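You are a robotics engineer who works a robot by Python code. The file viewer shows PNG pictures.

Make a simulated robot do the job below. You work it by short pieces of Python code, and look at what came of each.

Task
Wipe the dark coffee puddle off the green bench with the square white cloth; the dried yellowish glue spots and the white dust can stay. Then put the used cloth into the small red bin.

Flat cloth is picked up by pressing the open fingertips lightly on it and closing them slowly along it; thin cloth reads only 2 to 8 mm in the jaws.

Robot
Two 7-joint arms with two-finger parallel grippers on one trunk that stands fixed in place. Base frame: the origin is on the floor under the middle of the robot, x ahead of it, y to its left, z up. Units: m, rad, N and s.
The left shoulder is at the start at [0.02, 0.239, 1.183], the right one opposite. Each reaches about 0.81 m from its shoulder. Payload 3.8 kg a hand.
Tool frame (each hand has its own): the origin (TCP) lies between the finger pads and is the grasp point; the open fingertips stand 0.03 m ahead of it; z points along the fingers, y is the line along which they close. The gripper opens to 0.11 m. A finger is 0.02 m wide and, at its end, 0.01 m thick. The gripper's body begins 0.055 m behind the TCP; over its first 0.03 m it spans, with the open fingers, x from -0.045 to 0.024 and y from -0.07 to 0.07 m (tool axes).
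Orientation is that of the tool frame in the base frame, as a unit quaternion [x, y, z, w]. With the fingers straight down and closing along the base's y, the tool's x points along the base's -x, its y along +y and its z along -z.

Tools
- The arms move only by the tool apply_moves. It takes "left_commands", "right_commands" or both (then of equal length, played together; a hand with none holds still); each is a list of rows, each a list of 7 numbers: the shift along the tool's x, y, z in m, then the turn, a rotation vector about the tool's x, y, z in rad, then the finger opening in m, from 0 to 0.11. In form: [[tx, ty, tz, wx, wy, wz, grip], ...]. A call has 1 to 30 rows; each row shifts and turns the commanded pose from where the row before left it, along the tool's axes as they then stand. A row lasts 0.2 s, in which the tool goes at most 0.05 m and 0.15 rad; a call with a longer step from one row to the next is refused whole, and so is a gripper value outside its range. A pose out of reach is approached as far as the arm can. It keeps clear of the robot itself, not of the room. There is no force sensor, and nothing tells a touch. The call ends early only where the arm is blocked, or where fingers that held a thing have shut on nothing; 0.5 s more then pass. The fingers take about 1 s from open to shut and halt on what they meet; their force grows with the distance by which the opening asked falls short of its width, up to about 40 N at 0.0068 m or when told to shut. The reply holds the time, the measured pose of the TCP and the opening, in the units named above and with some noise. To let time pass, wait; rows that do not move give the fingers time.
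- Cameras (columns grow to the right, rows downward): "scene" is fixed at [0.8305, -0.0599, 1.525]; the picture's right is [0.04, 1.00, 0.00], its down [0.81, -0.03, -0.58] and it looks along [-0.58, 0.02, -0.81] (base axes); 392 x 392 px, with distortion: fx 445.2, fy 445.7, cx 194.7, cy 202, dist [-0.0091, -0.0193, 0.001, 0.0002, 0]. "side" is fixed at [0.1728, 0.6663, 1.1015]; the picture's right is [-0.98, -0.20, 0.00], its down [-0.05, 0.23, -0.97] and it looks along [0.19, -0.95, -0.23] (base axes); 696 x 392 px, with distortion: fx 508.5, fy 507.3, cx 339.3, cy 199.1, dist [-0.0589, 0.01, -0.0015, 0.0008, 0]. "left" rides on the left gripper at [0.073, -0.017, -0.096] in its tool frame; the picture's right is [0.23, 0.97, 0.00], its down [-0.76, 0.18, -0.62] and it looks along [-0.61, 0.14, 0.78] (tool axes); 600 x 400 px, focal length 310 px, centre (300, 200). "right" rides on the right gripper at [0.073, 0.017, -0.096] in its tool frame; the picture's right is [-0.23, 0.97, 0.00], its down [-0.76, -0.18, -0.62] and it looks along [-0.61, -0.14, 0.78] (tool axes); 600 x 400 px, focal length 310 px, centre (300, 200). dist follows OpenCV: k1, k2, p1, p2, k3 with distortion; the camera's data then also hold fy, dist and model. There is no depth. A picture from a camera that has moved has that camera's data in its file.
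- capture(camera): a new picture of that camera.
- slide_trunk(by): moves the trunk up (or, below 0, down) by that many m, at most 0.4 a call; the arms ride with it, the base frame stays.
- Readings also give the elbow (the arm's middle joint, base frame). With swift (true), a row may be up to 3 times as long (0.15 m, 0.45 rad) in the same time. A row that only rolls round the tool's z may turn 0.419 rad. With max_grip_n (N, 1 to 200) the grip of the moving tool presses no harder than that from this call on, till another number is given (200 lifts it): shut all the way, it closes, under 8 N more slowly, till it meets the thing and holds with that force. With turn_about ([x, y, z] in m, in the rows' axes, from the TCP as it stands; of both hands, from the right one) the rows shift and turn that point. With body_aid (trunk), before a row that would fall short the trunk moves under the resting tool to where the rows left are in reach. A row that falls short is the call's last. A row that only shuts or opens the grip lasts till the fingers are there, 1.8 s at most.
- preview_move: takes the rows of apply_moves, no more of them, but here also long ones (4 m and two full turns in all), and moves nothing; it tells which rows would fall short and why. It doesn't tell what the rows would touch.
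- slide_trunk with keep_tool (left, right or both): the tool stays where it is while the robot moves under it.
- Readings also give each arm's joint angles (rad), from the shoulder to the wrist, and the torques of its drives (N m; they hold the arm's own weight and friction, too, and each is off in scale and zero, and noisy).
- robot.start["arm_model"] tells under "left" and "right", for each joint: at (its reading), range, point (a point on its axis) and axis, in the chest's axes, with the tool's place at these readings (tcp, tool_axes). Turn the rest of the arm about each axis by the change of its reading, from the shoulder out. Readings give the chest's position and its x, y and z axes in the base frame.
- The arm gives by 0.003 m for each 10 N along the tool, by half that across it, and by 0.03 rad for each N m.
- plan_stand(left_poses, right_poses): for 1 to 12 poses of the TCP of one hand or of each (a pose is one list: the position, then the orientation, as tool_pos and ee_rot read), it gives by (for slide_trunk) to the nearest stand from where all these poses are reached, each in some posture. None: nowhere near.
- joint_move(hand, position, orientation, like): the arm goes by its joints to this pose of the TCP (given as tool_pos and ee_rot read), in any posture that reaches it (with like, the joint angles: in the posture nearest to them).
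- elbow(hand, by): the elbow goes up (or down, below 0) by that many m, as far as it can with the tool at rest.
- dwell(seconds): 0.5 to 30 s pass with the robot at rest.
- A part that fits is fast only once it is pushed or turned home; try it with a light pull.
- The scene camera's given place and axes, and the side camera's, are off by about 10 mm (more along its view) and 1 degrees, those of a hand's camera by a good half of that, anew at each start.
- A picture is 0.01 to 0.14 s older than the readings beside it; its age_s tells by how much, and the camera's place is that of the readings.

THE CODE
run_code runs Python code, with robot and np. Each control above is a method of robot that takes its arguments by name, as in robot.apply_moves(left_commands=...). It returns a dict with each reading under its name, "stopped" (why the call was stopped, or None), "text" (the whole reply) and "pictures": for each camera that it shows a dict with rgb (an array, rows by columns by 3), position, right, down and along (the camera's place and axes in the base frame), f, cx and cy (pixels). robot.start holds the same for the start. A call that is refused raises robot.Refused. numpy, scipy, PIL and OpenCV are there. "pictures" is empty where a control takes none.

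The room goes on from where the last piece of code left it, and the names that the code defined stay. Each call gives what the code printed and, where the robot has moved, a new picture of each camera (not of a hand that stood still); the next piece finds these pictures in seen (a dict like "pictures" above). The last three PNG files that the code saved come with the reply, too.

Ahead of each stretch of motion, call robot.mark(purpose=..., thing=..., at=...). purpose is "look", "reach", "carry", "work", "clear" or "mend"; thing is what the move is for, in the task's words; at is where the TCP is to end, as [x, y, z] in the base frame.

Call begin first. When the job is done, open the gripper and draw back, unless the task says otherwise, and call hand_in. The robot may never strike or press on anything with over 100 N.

Request:
begin()

```text
The code runs in /workdir/runs/start0.
clock: 0.0
left_tool_pos: [0.4278, 0.1771, 1.0562]
left_ee_rot: [-0.001, 1.0, 0.0, 0.0]
left_gripper_width: 0.1099
left_joint angles: [1.449, 0.698, -1.215, 1.862, 1.56, -1.862, 1.147]
left_joint torques: [14.97, 1.25, 6.26, -0.63, 0.16, -0.05, 0.16]
left_elbow: [0.2852, 0.4234, 1.1607]
right_tool_pos: [0.4091, -0.263, 1.0694]
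right_ee_rot: [0.001, 1.0, 0.0, 0.0]
right_gripper_width: 0.11
right_joint angles: [1.527, 0.965, -1.274, 1.95, -1.496, 1.822, -2.15]
right_joint torques: [8.88, 2.61, 8.56, 0.21, 0.06, 0.0, -0.04]
right_elbow: [0.2277, -0.4895, 1.1848]
trunk travel left (down, up): [-0.28, 0.29]
chest position: [-0.0006, 0.0005, 1.1837]
chest axes: [[1.0, -0.0002, 0.0], [0.0002, 1.0, 0.0], [0.0, 0.0, 1.0]]
at 0 s; pictures: scene, right, left, side
```

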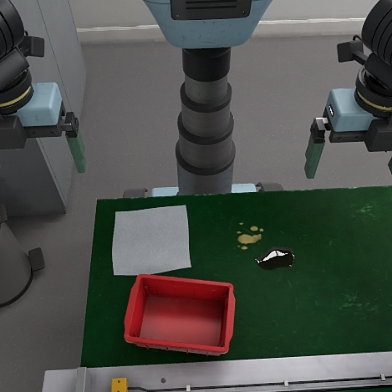

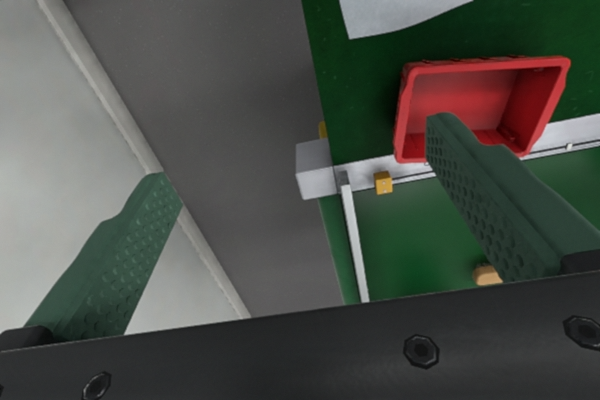

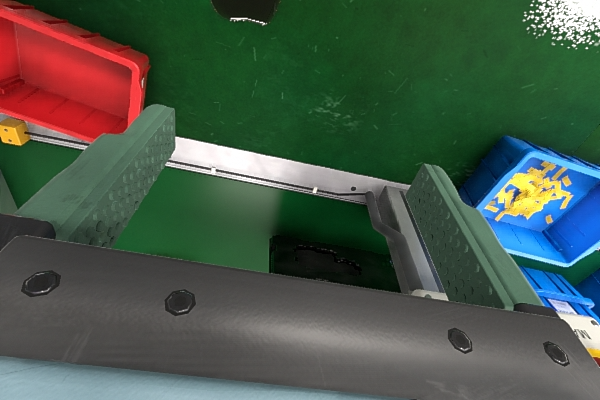

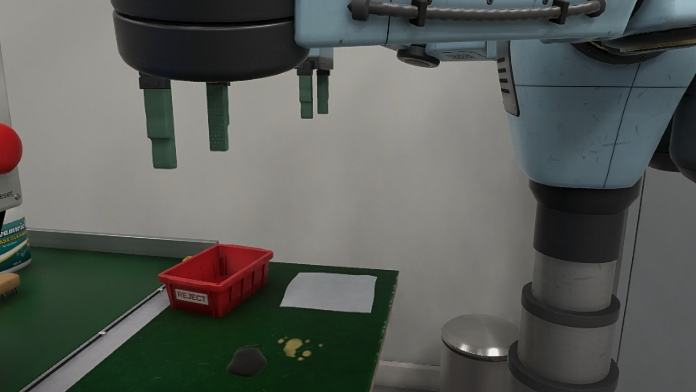

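```python
from PIL import Image
import cv2
P=robot.start['pictures']
for k,v in P.items():
    print(k,{a:(b if a!='rgb' else b.shape) for a,b in v.items()})
print(robot.start['arm_model'])
def up(img,name,box=None,s=3):
    im=Image.fromarray(np.asarray(img).astype(np.uint8))
    if box: im=im.crop(box)
    im.resize((im.width*s,im.height*s),Image.BICUBIC).save(name)
up(P['scene']['rgb'],'a.png',(70,170,330,392),4)
up(P['side']['rgb'],'b.png',(130,220,430,392),4)
```

```text
scene {'position': array([ 0.8305, -0.0599,  1.525 ]), 'right': array([0.0374, 0.9993, 0.    ]), 'down': array([ 0.8128, -0.0304, -0.5817]), 'along': array([-0.5813,  0.0218, -0.8134]), 'f': 445.2, 'cx': 194.7, 'cy': 202.0, 'fy': 445.7, 'dist': array([-0.0091, -0.0193,  0.001 ,  0.0002,  0.    ]), 'model': 'radial', 'age_s': 0.086, 'rgb': (392, 392, 3)}
right {'position': array([ 0.3363, -0.2471,  1.1653]), 'right': array([0.2274, 0.9738, 0.002 ]), 'down': array([ 0.7615, -0.1791,  0.6229]), 'along': array([ 0.607 , -0.1401, -0.7823]), 'f': 310.5, 'cx': 300.0, 'cy': 200.0, 'age_s': 0.044, 'rgb': (400, 600, 3)}
left {'position': array([0.3548, 0.1605, 1.1513]), 'right': array([-2.287e-01,  9.735e-01, -2.000e-04]), 'down': array([0.7628, 0.1794, 0.6213]), 'along': array([ 0.6049,  0.1419, -0.7835]), 'f': 310.5, 'cx': 300.0, 'cy': 200.0, 'age_s': 0.048, 'rgb': (400, 600, 3)}
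side {'position': array([0.1728, 0.6663, 1.1015]), 'right': array([-0.9805, -0.1963,  0.    ]), 'down': array([-0.0459,  0.2292, -0.9723]), 'along': array([ 0.1909, -0.9534, -0.2337]), 'f': 508.5, 'cx': 339.3, 'cy': 199.1, 'fy': 507.3, 'dist': array([-0.0589,  0.01  , -0.0015,  0.0008,  0.    ]), 'model': 'radial', 'age_s': 0.065, 'rgb': (392, 696, 3)}
{'left': {'at': [1.44897, 0.69831, -1.21457, 1.86227, 1.5598, -1.86296, 1.1472], 'range': [[-1.15192, 2.96706], [-0.40143, 2.56563], [-2.56563, 2.56563], [0.03491, 2.51327], [-2.86234, 2.86234], [-2.00713, 2.00713], [-3.00197, 3.00197]], 'point': [[0.02, 0.1698, 0.0], [0.02, 0.2388, 0.0], [0.0935, 0.301, -0.009], [0.2841, 0.4248, -0.022], [0.3487, 0.3539, 0.0052], [0.4286, 0.1773, 0.0635], [0.4286, 0.1773, 0.0085]], 'axis': [[0.0, -1.0, 0.0], [0.1216, 0.0, 0.9926], [-0.7603, -0.6429, 0.0931], [0.1085, -0.2671, -0.9575], [-0.3949, 0.8724, -0.2881], [-0.911, -0.4123, 0.0003], [0.0002, 0.0001, 1.0]], 'slides': [False, False, False, False, False, False, False], 'tcp': [0.4285, 0.1773, -0.1265], 'tool_axes': [[-1.0, -0.0014, 0.0002], [-0.0014, 1.0, -0.0001], [-0.0002, -0.0001, -1.0]]}, 'right': {'at': [1.52646, 0.96464, -1.27322, 1.94988, -1.49557, 1.82265, -2.14972], 'range': [[-1.15192, 2.96706], [-0.40143, 2.56563], [-2.56563, 2.56563], [0.03491, 2.51327], [-2.86234, 2.86234], [-2.00713, 2.00713], [-3.00197, 3.00197]], 'point': [[0.02, -0.1698, 0.0], [0.02, -0.2388, 0.0], [0.075, -0.3183, -0.0024], [0.2271, -0.4877, -0.0005], [0.302, -0.4271, 0.0254], [0.4094, -0.2632, 0.0758], [0.4094, -0.2632, 0.0208]], 'axis': [[0.0, -1.0, 0.0], [-0.0442, 0.0, -0.999], [0.5692, -0.8218, -0.0252], [-0.1984, -0.167, 0.9658], [0.5306, 0.8102, 0.2491], [-0.8366, 0.5478, 0.0007], [-0.0006, 0.0003, -1.0]], 'slides': [False, False, False, False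, False, False, False], 'tcp': [0.4093, -0.2631, -0.1142], 'tool_axes': [[-1.0, 0.0008, 0.0006], [0.0008, 1.0, 0.0003], [-0.0006, 0.0003, -1.0]]}}
at 0 s; pictures: a.png, b.png
```

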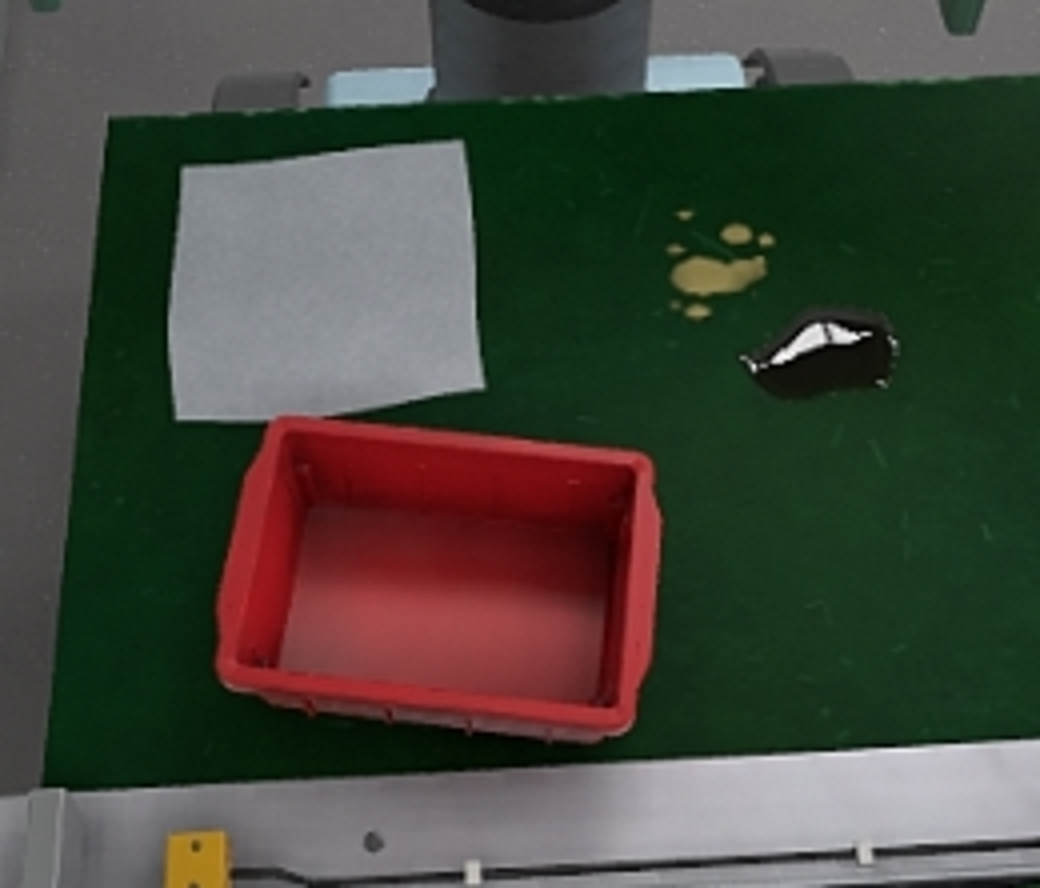

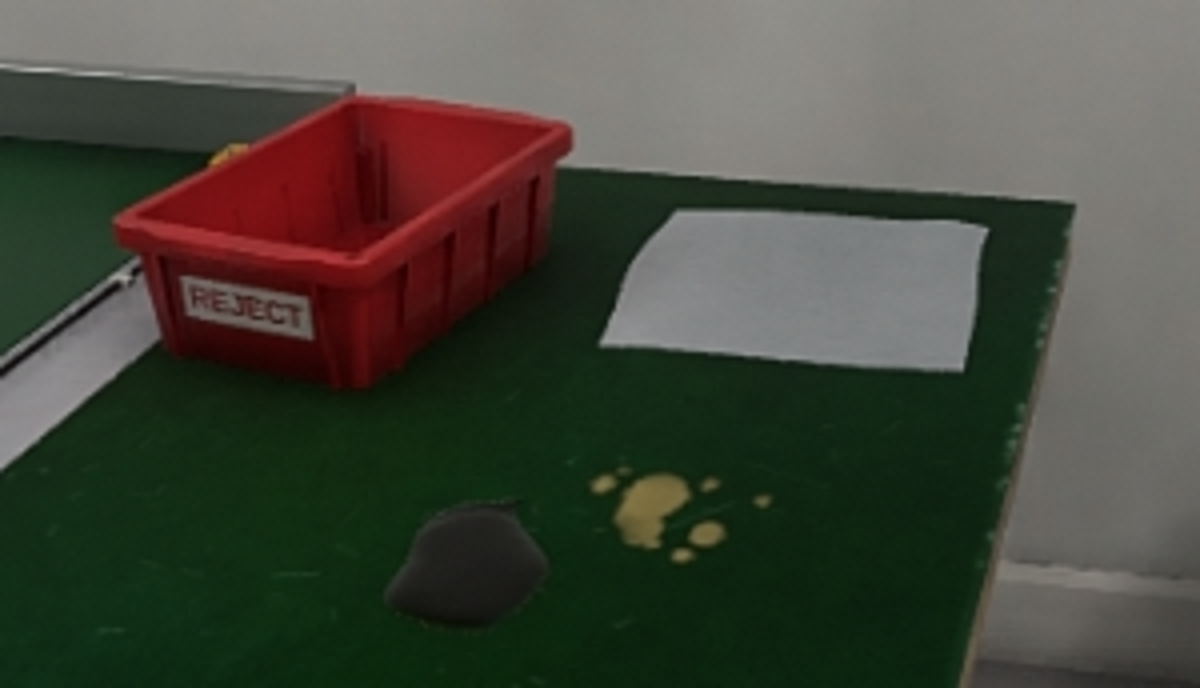

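```python
def ray(c,u,v):
    K=np.array([[c['f'],0,c['cx']],[0,c.get('fy',c['f']),c['cy']],[0,0,1.]])
    d=np.array(c.get('dist',np.zeros(5)),float)
    x,y=cv2.undistortPoints(np.array([[[u,v]]],float),K,d)[0,0]
    r=c['right']*x+c['down']*y+c['along']
    return np.array(c['position']),r/np.linalg.norm(r)
def tri(obs):
    A=np.zeros((3,3));b=np.zeros(3);R=[]
    for c,u,v in obs:
        o,r=ray(c,u,v);M=np.eye(3)-np.outer(r,r);A+=M;b+=M@o;R.append((o,M))
    p=np.linalg.solve(A,b)
    return p,[round(float(np.linalg.norm(M@(p-o))),4) for o,M in R]
def onz(c,u,v,z):
    o,r=ray(c,u,v);return o+r*(z-o[2])/r[2]
def proj(c,p):
    q=np.array(p)-c['position'];q=np.array([q@c['right'],q@c['down'],q@c['along']])
    K=np.array([[c['f'],0,c['cx']],[0,c.get('fy',c['f']),c['cy']],[0,0,1.]])
    return cv2.projectPoints(q[None],np.zeros(3),np.zeros(3),K,np.array(c.get('dist',np.zeros(5)),float))[0][0,0]
sc=lambda u,v:(P['scene'],70+u/4-.5,170+v/4-.5)
sd=lambda u,v:(P['side'],130+u/4-.5,220+v/4-.5)
np.set_printoptions(precision=4,suppress=True)
pts={'A':((182,167),(988,229)),'B':((464,141),(964,371)),'C':((485,387),(600,345)),'D':((176,419),(676,210)),'tc':((109,117),(1076,204)),
'g1':((685,215),(762,501)),'g2':((736,233),(707,533)),'g3':((766,240),(682,555)),'g4':((697,312),(603,484)),'g5':((676,249),(710,485)),
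'bin_nr':((274,418),(572,124)),'bin_nl':((652,455),(360,266)),'bin_fl':((632,724),(114,220)),'bin_fr':((218,672),(352,97))}
for k,(a,b) in pts.items(): print(k,*tri([sc(*a),sd(*b)]))
print(tri([sc(176,419),sd(676,210),(P['right'],349,38)]))
up(P['right']['rgb'],'a.png',(280,0,600,220),3)
up(P['left']['rgb'],'b.png',(0,0,600,220),2)
```

```text
A [ 0.2814 -0.2121  0.7381] [0.004, 0.004]
B [ 0.2715 -0.0604  0.7399] [0.0039, 0.0039]
C [ 0.4197 -0.0544  0.7399] [0.0044, 0.0044]
D [ 0.4305 -0.2056  0.7384] [0.0045, 0.0045]
tc [ 0.2446 -0.2549  0.7362] [0.0045, 0.0045]
g1 [0.3253 0.0542 0.7412] [0.0031, 0.0031]
g2 [0.338  0.0795 0.742 ] [0.003, 0.003]
g3 [0.3427 0.0945 0.7419] [0.0031, 0.0031]
g4 [0.383  0.0542 0.7411] [0.0036, 0.0036]
g5 [0.3458 0.0474 0.7413] [0.0033, 0.0033]
bin_nr [ 0.4618 -0.1505  0.7985] [0.0045, 0.0045]
bin_nl [0.4874 0.018  0.7993] [0.0039, 0.0039]
bin_fl [ 0.6034 -0.0021  0.7993] [0.0064, 0.0064]
bin_fr [ 0.5765 -0.1699  0.7973] [0.0045, 0.0045]
(array([ 0.4307, -0.2057,  0.7384]), [0.0044, 0.0046, 0.0004])
at 0 s; pictures: a.png, b.png
```

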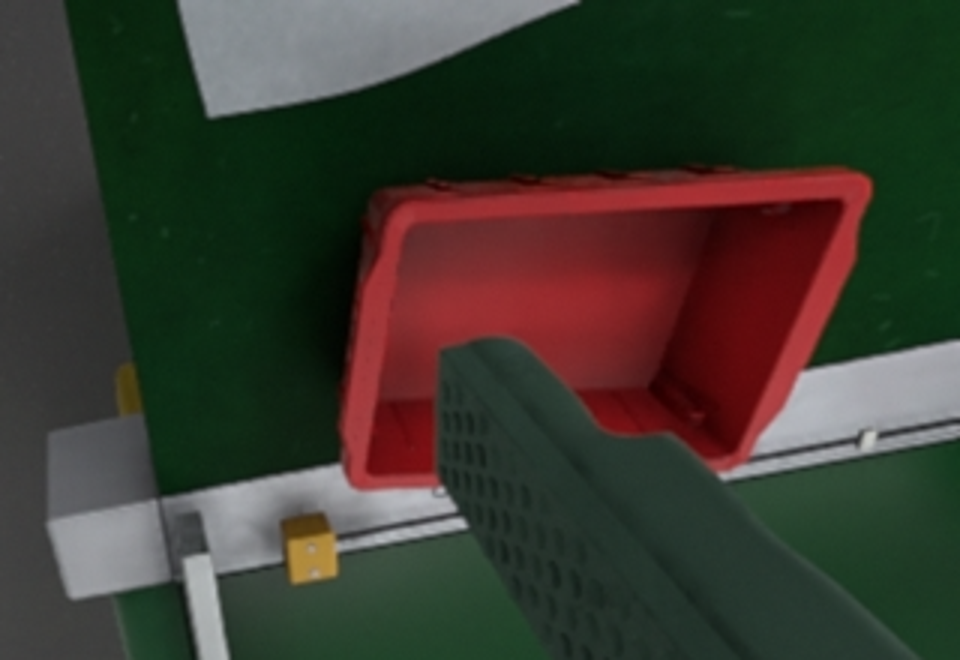

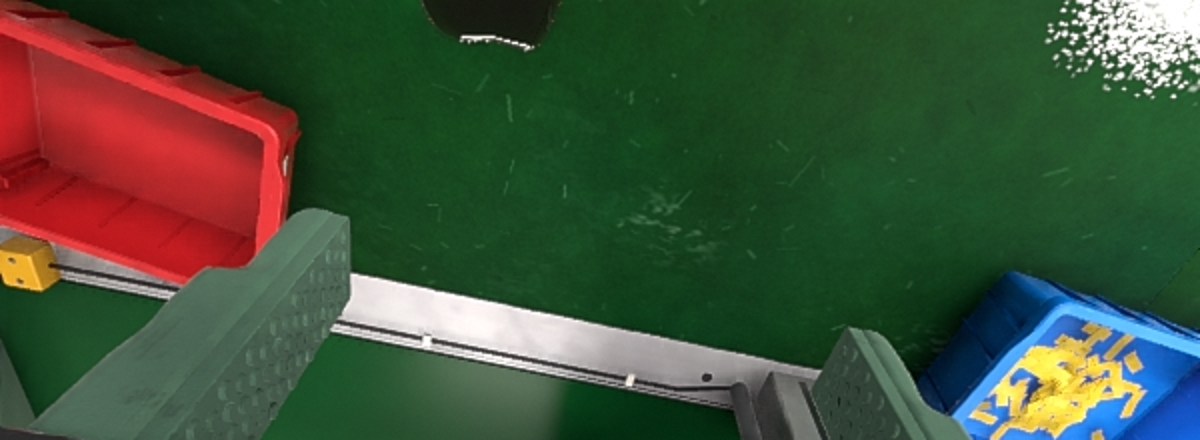

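```python
from scipy.spatial.transform import Rotation as Rot, Slerp
for uv in [(740,357),(780,398),(830,392),(887,387),(898,345),(880,315),(820,308),(785,328)]: print('sc',onz(*sc(*uv),0.741))
for uv in [(520,500),(450,505),(410,555),(386,597),(450,627),(510,612),(548,570)]: print('sd',onz(*sd(*uv),0.741))
for uv in [(211,0),(230,20),(266,24),(280,0),(525,20),(570,48)]: print('L',onz(P['left'],*uv,0.741))
RD=Rot.from_quat([0,1,0,0])
def mkrows(p0,R0,traj):
    rows=[];p=np.array(p0,float);R=R0
    for q,S,g in traj:
        rows.append([*map(float,R.inv().apply(np.array(q)-p)),*map(float,(R.inv()*S).as_rotvec()),float(g)])
        p=np.array(q,float);R=S
    return rows
pL=np.array(robot.start['left_tool_pos']);RL=Rot.from_quat(robot.start['left_ee_rot'])
tr=[([.38,0.0,.88],RD,.07),([.351,-.133,.84],RD,.06),([.351,-.133,.77],RD,.06),([.38,-.02,.87],RD,.06),([.41,.05,.77],RD,.06),([.41,.22,.77],RD,.06),([.43,.15,.93],RD,.06),([.53,-.076,.93],RD,.06),([.53,-.076,.84],RD,.06)]
print(robot.preview_move(left_commands=mkrows(pL,RL,tr))['text'])
print(robot.start.keys())
```

```text
sc [0.4128 0.0745 0.741 ]
sc [0.436  0.0915 0.741 ]
sc [0.4337 0.1164 0.741 ]
sc [0.432  0.1447 0.741 ]
sc [0.4091 0.154  0.741 ]
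sc [0.3917 0.1478 0.741 ]
sc [0.3866 0.1181 0.741 ]
sc [0.3973 0.099  0.741 ]
sd [0.4059 0.0666 0.741 ]
sd [0.4284 0.0749 0.741 ]
sd [0.4292 0.1083 0.741 ]
sd [0.4268 0.1335 0.741 ]
sd [0.4005 0.1451 0.741 ]
sd [0.3851 0.1332 0.741 ]
sd [0.3815 0.1074 0.741 ]
L [0.4169 0.0729 0.741 ]
L [0.4317 0.0954 0.741 ]
L [0.4262 0.1365 0.741 ]
L [0.3993 0.1479 0.741 ]
L [0.3537 0.4271 0.741 ]
L [0.3671 0.5002 0.741 ]
every row is in reach
dict_keys(['stopped', 'text', 'clock', 'left_tool_pos', 'left_ee_rot', 'left_gripper_width', 'left_joint angles', 'left_joint torques', 'left_elbow', 'right_tool_pos', 'right_ee_rot', 'right_gripper_width', 'right_joint angles', 'right_joint torques', 'right_elbow', 'trunk travel left (down, up)', 'chest position', 'chest axes', 'pictures', 'arm_model'])
at 0 s; pictures: scene, side
```

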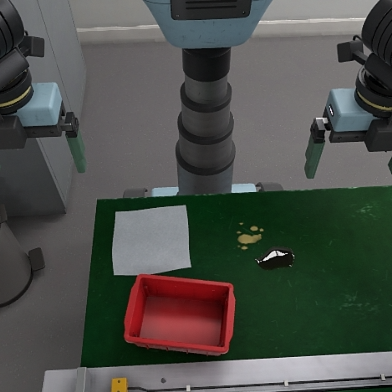

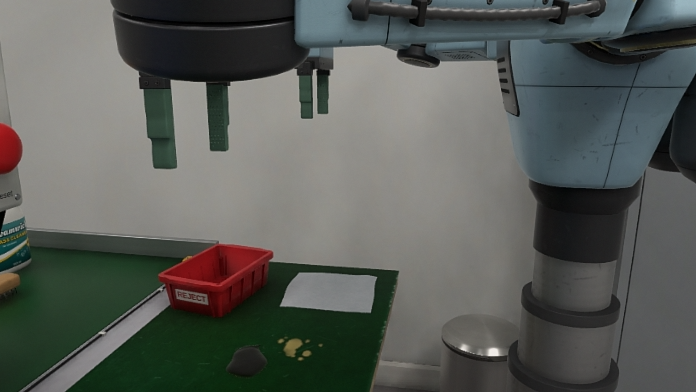

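```python
cmd={'p':pL.copy(),'R':RL,'g':0.11}
LOG=[]
def ease(t): return t*t*(3-2*t)
def play(traj,**kw):
    r=robot.apply_moves(left_commands=mkrows(cmd['p'],cmd['R'],traj),**kw)
    cmd['p'],cmd['R'],cmd['g']=np.array(traj[-1][0],float),traj[-1][1],traj[-1][2]
    LOG.append((cmd['p'].copy(),r))
    print('stopped',r['stopped'],'cmd',cmd['p'],'pos',r['left_tool_pos'],'rot',r['left_ee_rot'],'w',r['left_gripper_width'],'tq',r['left_joint torques'],'chest',r['chest position'])
    return r
def bez(ctrl,n,R=None,g=None):
    C=[cmd['p']]+[np.array(c,float) for c in ctrl];R=cmd['R'] if R is None else R;g=cmd['g'] if g is None else g
    sl=Slerp([0,1],Rot.concatenate([cmd['R'],R]));out=[]
    for i in range(1,n+1):
        s=ease(i/n);Q=list(C)
        while len(Q)>1: Q=[a*(1-s)+b*s for a,b in zip(Q[:-1],Q[1:])]
        out.append((Q[0],sl(s),cmd['g']+(g-cmd['g'])*s))
    return out
robot.mark(purpose='reach',thing='square white cloth',at=[.351,-.133,.77])
r=play(bez([[.355,-.11,.90],[.351,-.133,.815]],16,RD,0.06))
print(r['text'])
```

```text
stopped None cmd [ 0.351 -0.133  0.815] pos [0.3513, -0.1329, 0.8145] rot [0.001, 1.0, 0.001, -0.001] w 0.059 tq [14.18, -2.21, 5.69, 2.01, 0.08, -0.02, 0.18] chest [-0.0004, 0.0012, 1.1817]
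clock: 3.9
left_tool_pos: [0.3513, -0.1329, 0.8145]
left_ee_rot: [0.001, 1.0, 0.001, -0.001]
left_gripper_width: 0.059
left_joint angles: [1.162, -0.161, -1.67, 1.304, 1.19, -1.443, 1.508]
left_joint torques: [14.18, -2.21, 5.69, 2.01, 0.08, -0.02, 0.18]
left_elbow: [0.3055, 0.1582, 1.0559]
right_tool_pos: [0.4091, -0.263, 1.0695]
right_ee_rot: [0.001, 1.0, 0.0, 0.0]
right_gripper_width: 0.11
right_joint angles: [1.529, 0.965, -1.272, 1.95, -1.494, 1.824, -2.15]
right_joint torques: [8.81, 2.39, 8.58, 0.17, 0.08, -0.03, -0.03]
right_elbow: [0.2271, -0.4882, 1.1851]
left joints allow a turn about the tool's z of: [4.538, -1.745]
trunk travel left (down, up): [-0.28, 0.29]
chest position: [-0.0004, 0.0012, 1.1817]
chest axes: [[1.0, 0.0, 0.0], [0.0, 1.0, 0.0], [0.0, 0.0, 1.0]]
at 4 s; pictures: scene, left, side
```

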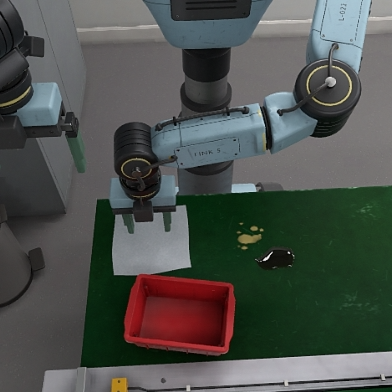

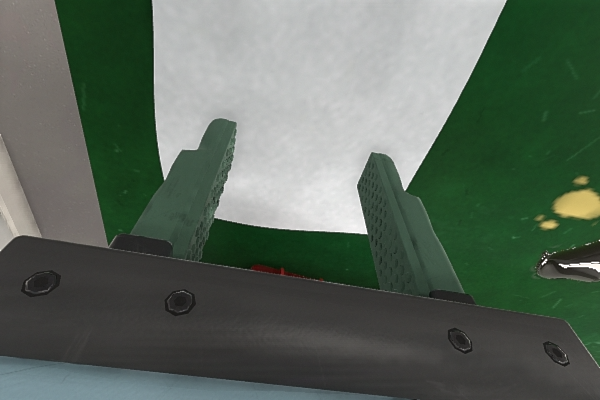

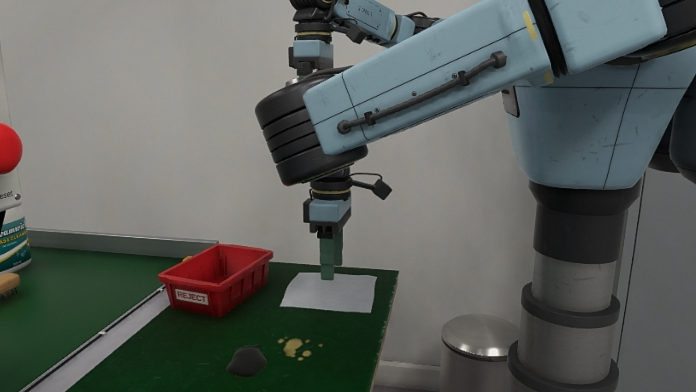

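```python
S1=dict(seen)
tp=np.array(r['left_tool_pos'])
for k in ['scene','side','left']:
    for s in (-1,1):
        print(k,s,[proj(S1[k],tp+[dx,s*(0.0295+dy),-0.03]) for dx,dy in [(0,0.005),(-.01,0),(.01,0),(-.01,.01),(.01,.01)]])
up(S1['scene']['rgb'],'a.png',(100,180,200,280),9)
up(S1['side']['rgb'],'b.png',(270,220,390,320),9)
up(S1['left']['rgb'],'c.png',(480,140,600,300),6)
for k,uv in {'g4':(549,224),'g5':(581,181)}.items():
    print(k,tri([sc(*pts[k][0]),sd(*pts[k][1]),(S1['left'],*uv)]),tri([sc(*pts[k][0]),(S1['left'],*uv)]),tri([sd(*pts[k][1]),(S1['left'],*uv)]))
```

```text
scene -1 [array([131.1935, 224.5937]), array([133.9443, 220.2698]), array([133.5157, 228.8139]), array([128.9015, 220.4283]), array([128.4056, 228.9763])]
scene 1 [array([166.1708, 223.4896]), array([163.6558, 219.3374]), array([163.6234, 227.8579]), array([168.6843, 219.1798]), array([168.7188, 227.6963])]
side -1 [array([332.9147, 260.2149]), array([337.8668, 261.5756]), array([326.8098, 260.7911]), array([338.9821, 259.641 ]), array([328.0353, 258.8732])]
side 1 [array([324.2087, 274.5366]), array([330.776 , 273.8728]), array([319.0212, 272.9772]), array([329.4799, 276.1199]), array([317.5982, 275.2031])]
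left -1 [array([222.1974, 144.8421]), array([235.5125, 127.1189]), array([231.304 , 165.3211]), array([212.1661, 122.2835]), array([209.8598, 161.2641])]
left 1 [array([366.2878, 173.337 ]), array([363.7597, 153.6808]), array([349.7815, 187.7356]), array([384.0126, 157.8755]), array([368.5975, 191.2954])]
g4 (array([0.3837, 0.0565, 0.745 ]), [0.0046, 0.0047, 0.0038]) (array([0.3868, 0.0573, 0.7461]), [0.0031, 0.0031]) (array([0.3812, 0.0576, 0.7472]), [0.0032, 0.0032])
g5 (array([0.3467, 0.0498, 0.7452]), [0.0043, 0.0045, 0.0038]) (array([0.3496, 0.05  , 0.7467]), [0.0031, 0.0031]) (array([0.3446, 0.0514, 0.7472]), [0.0032, 0.0032])
at 4 s; pictures: a.png, b.png, c.png
```

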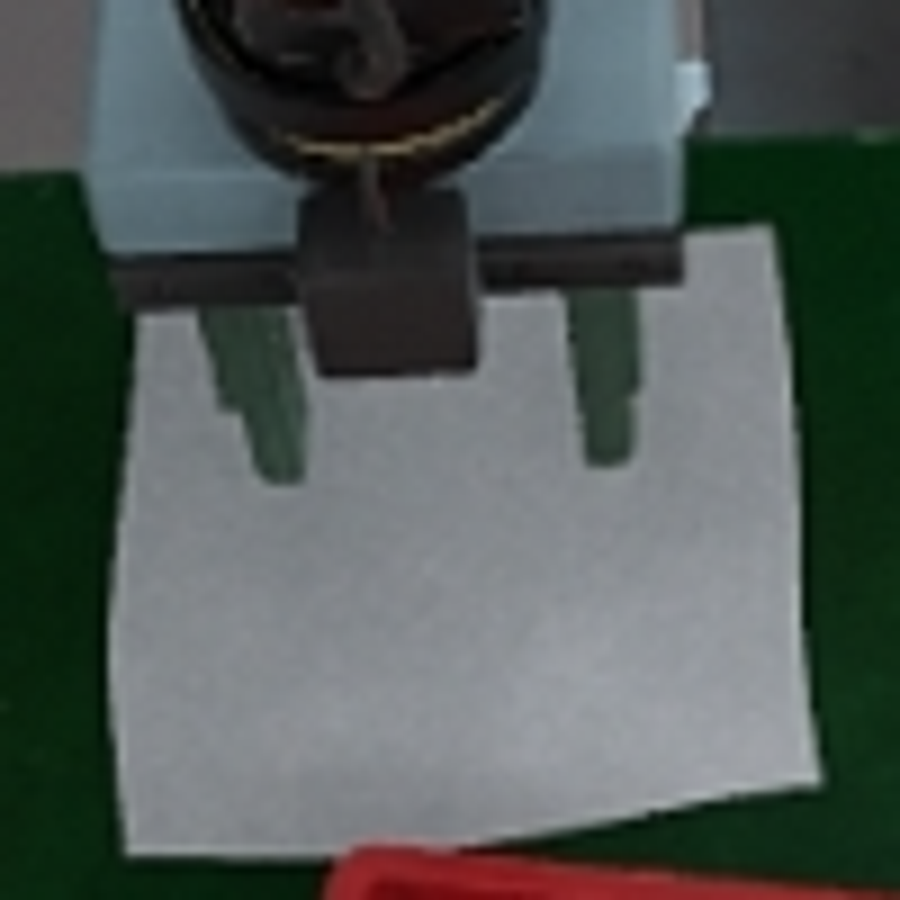

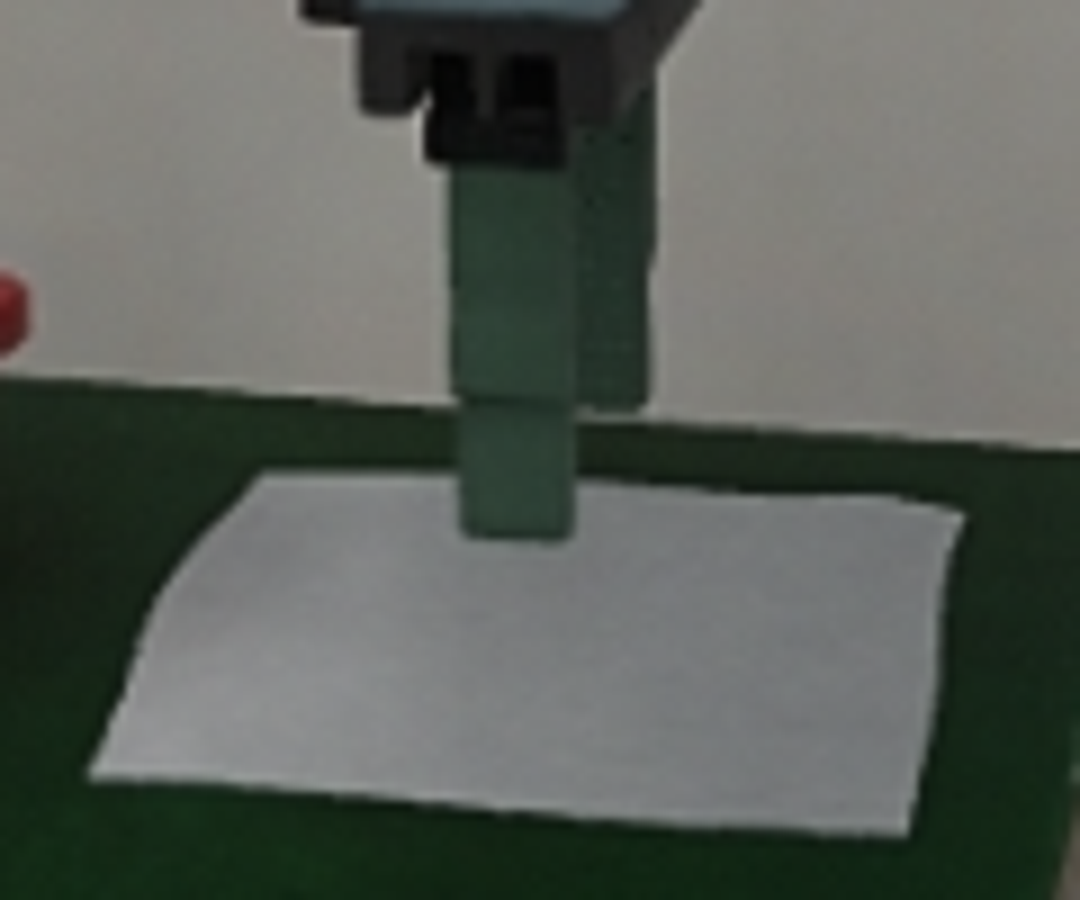

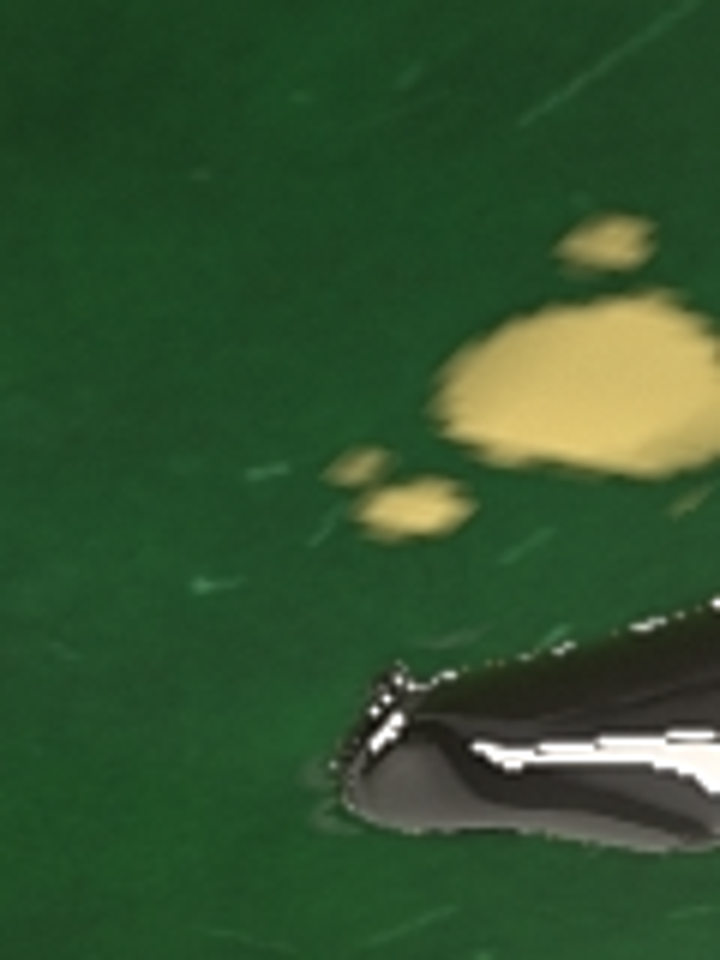

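```python
from scipy.optimize import least_squares
def adj(c,x):
    d=dict(c);R=Rot.from_rotvec(x[3:6]);d['position']=c['position']+x[:3]
    for k in('right','down','along'): d[k]=R.apply(c[k])
    return d
known=[('side',tp+[0,.0395,-.03],(326.9,279.6)),('side',tp+[-.01,-.0295,-.03],(341.6,265.2)),('scene',tp+[.01,-.0345,-.03],(130.6,233.3)),('scene',tp+[.01,.0345,-.03],(167.3,231.4))]
flat=['A','B','C','D','tc','g1','g2','g3','g4','g5']
def res(x):
    C={'scene':adj(P['scene'],x[:6]),'side':adj(P['side'],x[6:12])};o=[]
    o+=list(x[:3]/.007)+list(x[3:6]/.012)+list(x[6:9]/.007)+list(x[9:12]/.012)
    for k,p,uv in known:o+=list((proj(C[k],p)-uv)/.5)
    for i,k in enumerate(flat):
        p=[x[13+2*i],x[14+2*i],x[12]+(0.001 if k in 'ABCD' else 0)]
        o+=list((proj(C['scene'],p)-sc(*pts[k][0])[1:])/.5)+list((proj(C['side'],p)-sd(*pts[k][1])[1:])/.5)
    return np.array(o)
x0=np.r_[np.zeros(12),.745,np.concatenate([tri([sc(*pts[k][0]),sd(*pts[k][1])])[0][:2] for k in flat])]
s=least_squares(res,x0);print(s.x[:13],s.cost,np.sqrt(np.linalg.inv(s.jac.T@s.jac)[12,12]));print(s.x[13:].reshape(-1,2))
CS,CD=adj(P['scene'],s.x[:6]),adj(P['side'],s.x[6:12]);ZB=s.x[12]
for k in ['bin_nr','bin_nl','bin_fl','bin_fr']: print(k,tri([(CS,*sc(*pts[k][0])[1:]),(CD,*sd(*pts[k][1])[1:])]))
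for uv in [(740,357),(780,398),(830,392),(887,387),(898,345),(880,315),(820,308),(785,328)]: print('sc',onz(CS,*sc(*uv)[1:],ZB))
```

```text
[-0.0048 -0.0005 -0.0028 -0.0066  0.0046 -0.0098 -0.0001 -0.0014 -0.0008
 -0.0073 -0.0034  0.0069  0.7488] 4.842370385235681 0.0007832835406311351
[[ 0.2843 -0.2084]
 [ 0.2741 -0.0591]
 [ 0.4209 -0.054 ]
 [ 0.4316 -0.2027]
 [ 0.248  -0.2501]
 [ 0.3272  0.0534]
 [ 0.3399  0.0781]
 [ 0.3444  0.0931]
 [ 0.3845  0.0532]
 [ 0.3475  0.0465]]
bin_nr (array([ 0.4629, -0.1486,  0.8087]), [0.0001, 0.0001])
bin_nl (array([0.4883, 0.0171, 0.8068]), [0.0002, 0.0002])
bin_fl (array([ 0.6033, -0.003 ,  0.807 ]), [0.0013, 0.0013])
bin_fr (array([ 0.5763, -0.1679,  0.8078]), [0.0009, 0.0009])
sc [0.4108 0.0714 0.7488]
sc [0.434  0.0879 0.7488]
sc [0.432  0.1124 0.7488]
sc [0.4308 0.1404 0.7488]
sc [0.4081 0.1498 0.7488]
sc [0.3909 0.1439 0.7488]
sc [0.3854 0.1147 0.7488]
sc [0.3958 0.0957 0.7488]
at 4 s; pictures: none, as the robot has not moved
```

```python
r=play(bez([[.352,-.132,.778]],6))
```

```text
stopped None cmd [ 0.352 -0.132  0.778] pos [0.3519, -0.1323, 0.7811] rot [0.002, 1.0, 0.0, -0.001] w 0.059 tq [11.75, -3.07, 4.24, 1.19, 0.1, 0.24, 0.17] chest [-0.0008, 0.0015, 1.1818]
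at 5 s; pictures: scene, left, side
```

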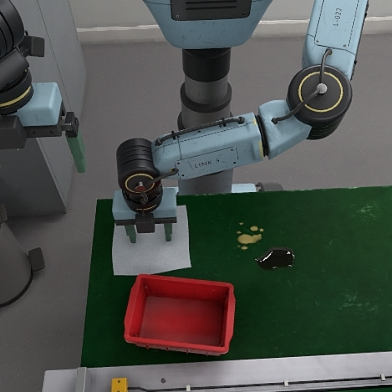

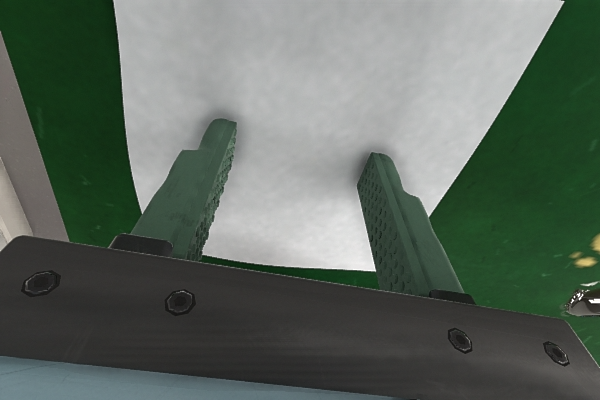

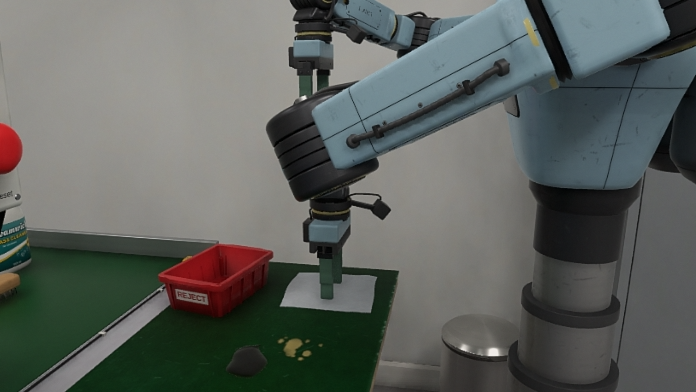

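```python
tr=[(cmd['p'],RD,g) for g in list(np.linspace(0.055,0.0,12))+[0,0]]
r=play(tr)
```

```text
stopped None cmd [ 0.352 -0.132  0.778] pos [0.3524, -0.1321, 0.781] rot [0.001, 1.0, 0.0, 0.0] w 0.0021 tq [11.94, -3.56, 3.69, 1.03, 0.1, 0.53, 0.22] chest [-0.0008, 0.0015, 1.1817]
at 11 s; pictures: scene, left, side
```

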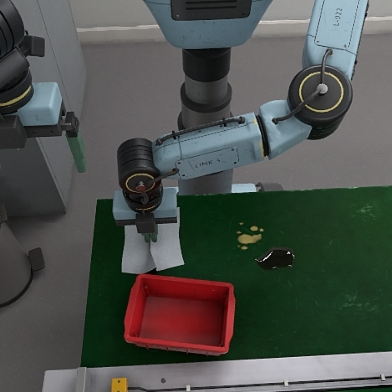

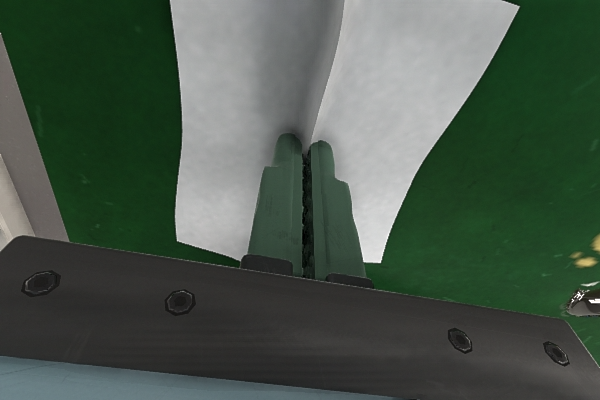

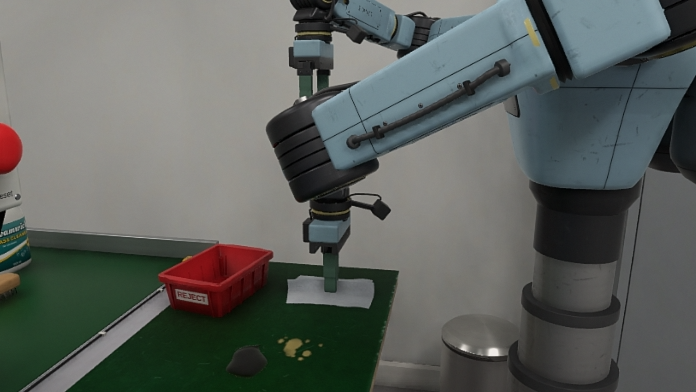

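```python
up(seen['scene']['rgb'],'a.png',(100,180,200,280),9)
up(seen['side']['rgb'],'b.png',(270,220,390,320),9)
up(seen['left']['rgb'],'c.png',(200,20,420,220),5)
```

```text
at 11 s; pictures: a.png, b.png, c.png
```

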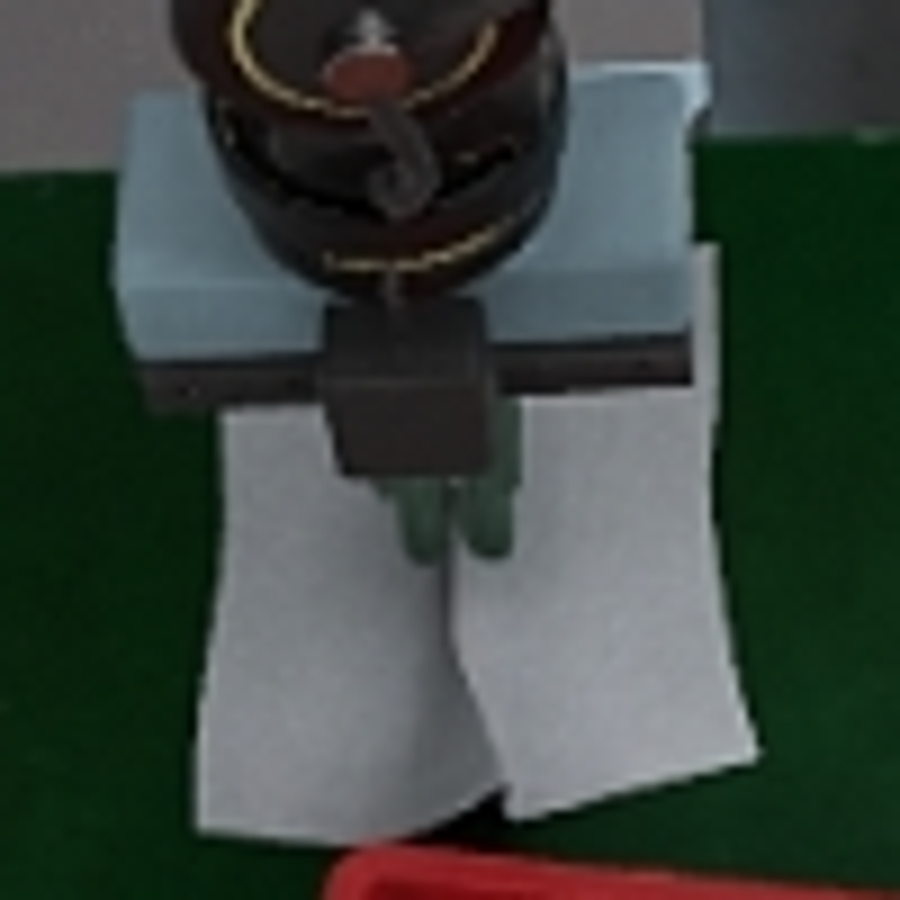

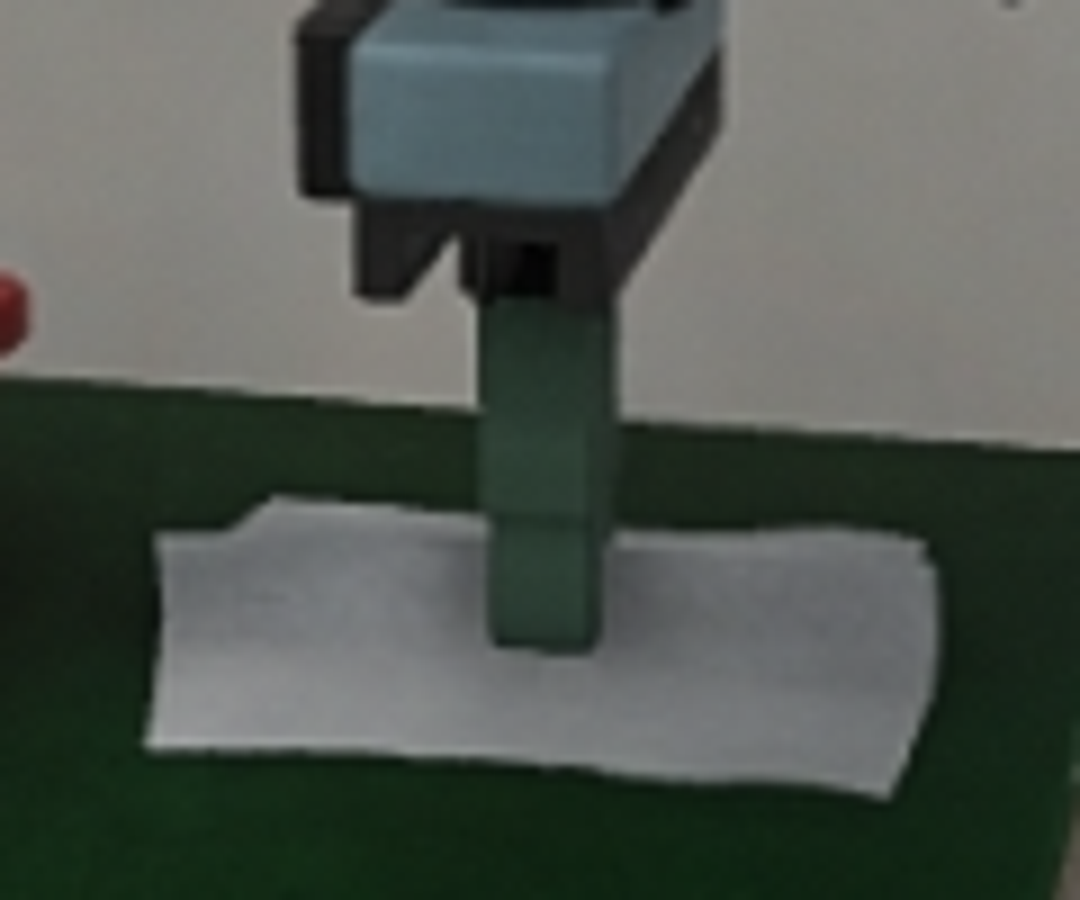

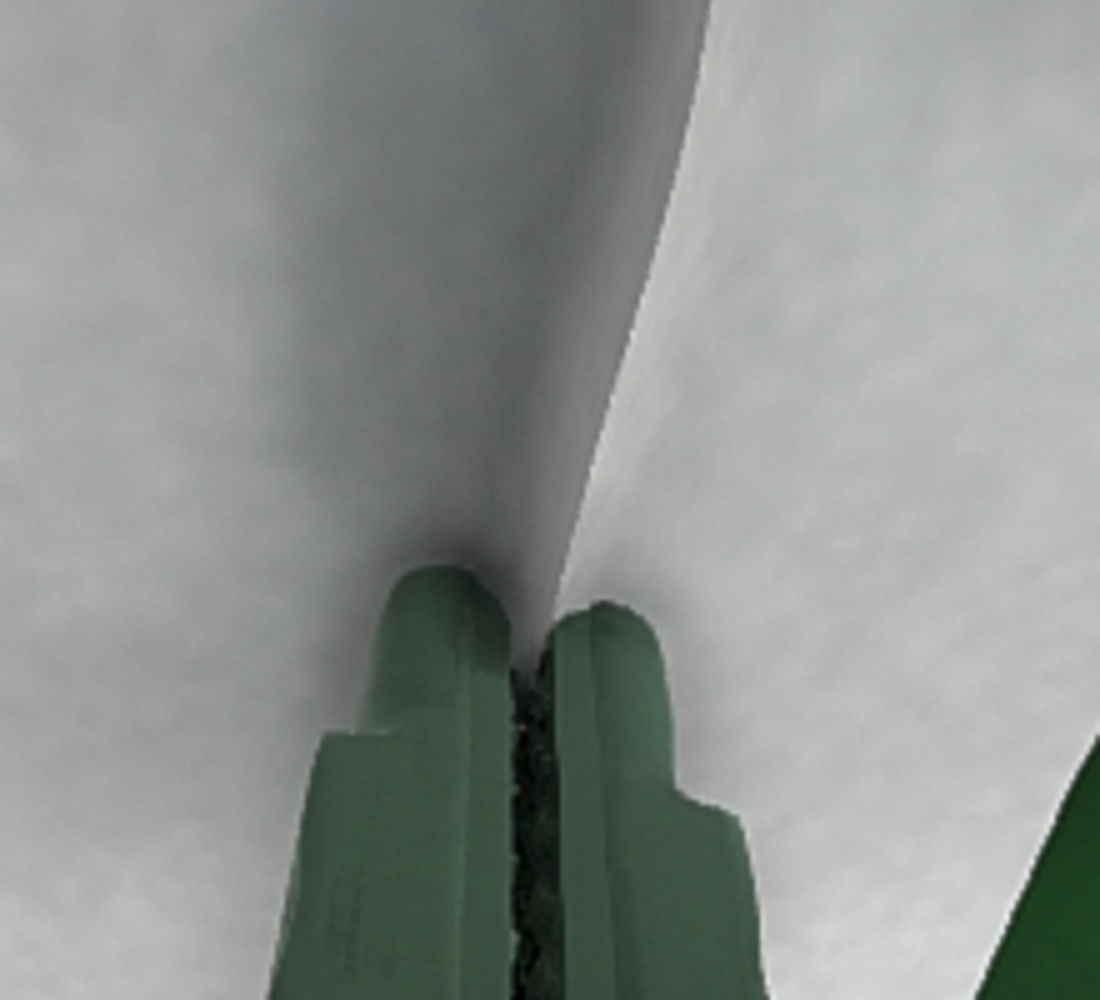

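```python
robot.mark(purpose='carry',thing='square white cloth to the coffee puddle',at=[.405,.07,.845])
r=play(bez([[.352,-.125,.87],[.365,.03,.87],[.405,.07,.845]],14))
up(seen['side']['rgb'],'b.png',(150,220,390,392),5)
```

```text
stopped None cmd [0.405 0.07  0.845] pos [0.4055, 0.0716, 0.8456] rot [0.0, 1.0, -0.001, -0.001] w 0.0021 tq [15.09, -0.34, 6.47, 0.87, 0.21, -0.05, 0.13] chest [-0.001, -0.0, 1.1843]
at 14 s; pictures: scene, left, side, b.png
```

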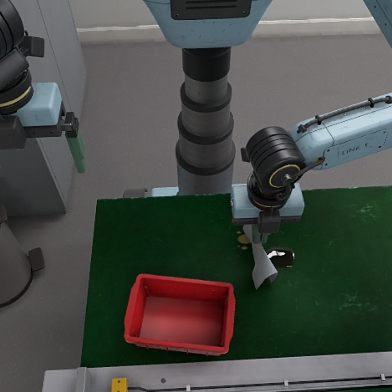

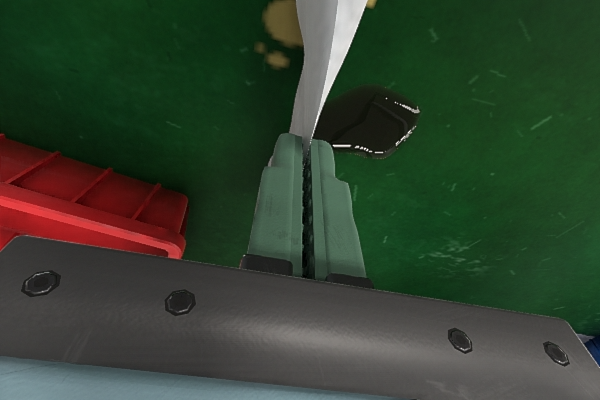

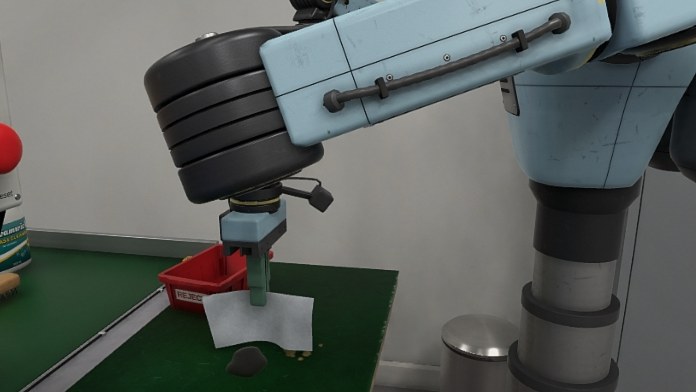

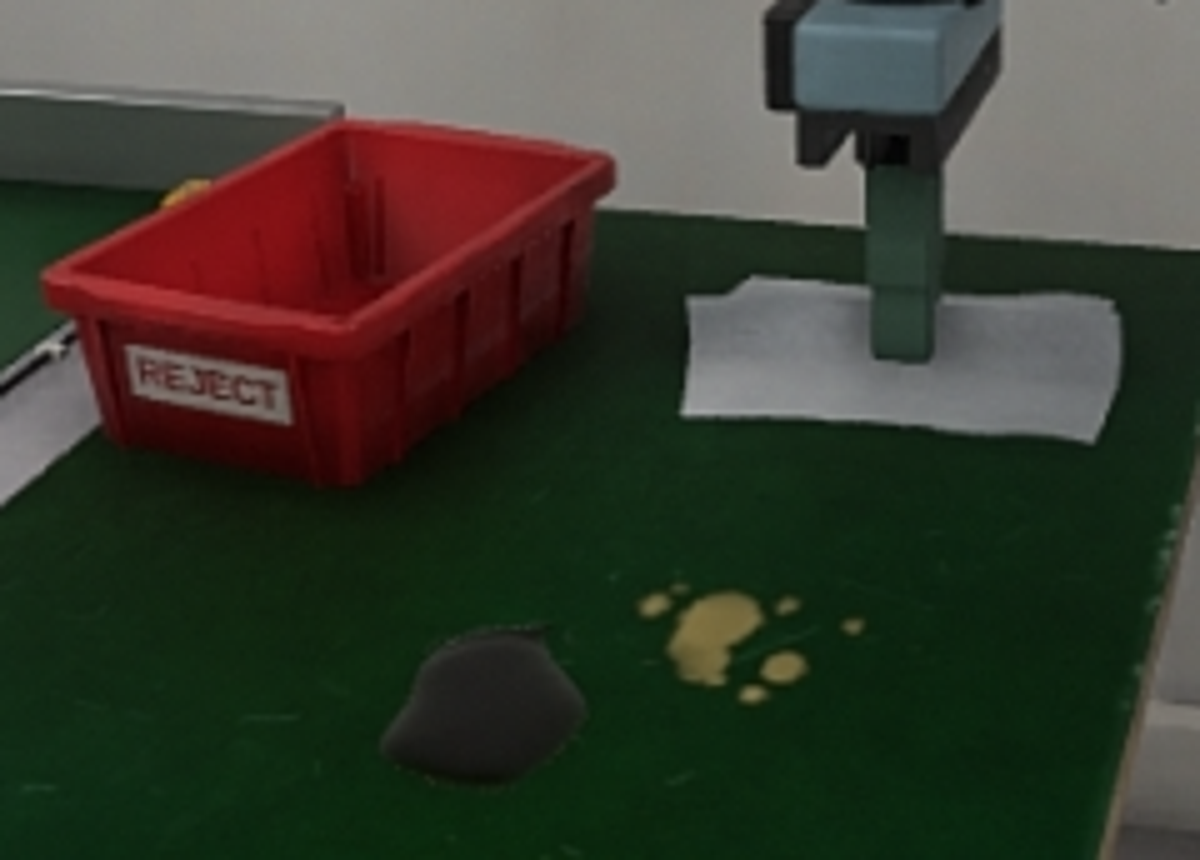

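```python
S2=dict(seen)
up(seen['scene']['rgb'],'a.png',(210,200,320,300),9)
up(seen['side']['rgb'],'b.png',(150,220,390,392),5)
for uv in [(335,150),(380,158),(405,140),(421,112),(405,95),(365,87),(335,98)]: print(onz(seen['left'],*uv,ZB))
print(tri([(CS,277,272),(CD,215,349)]))
```

```text
[0.432  0.1023 0.7488]
[0.4309 0.1356 0.7488]
[0.4136 0.1468 0.7488]
[0.3927 0.1482 0.7488]
[0.3848 0.1334 0.7488]
[0.3858 0.1073 0.7488]
[0.3966 0.0914 0.7488]
(array([0.4513, 0.1102, 0.761 ]), [0.004, 0.004])
at 14 s; pictures: a.png, b.png
```

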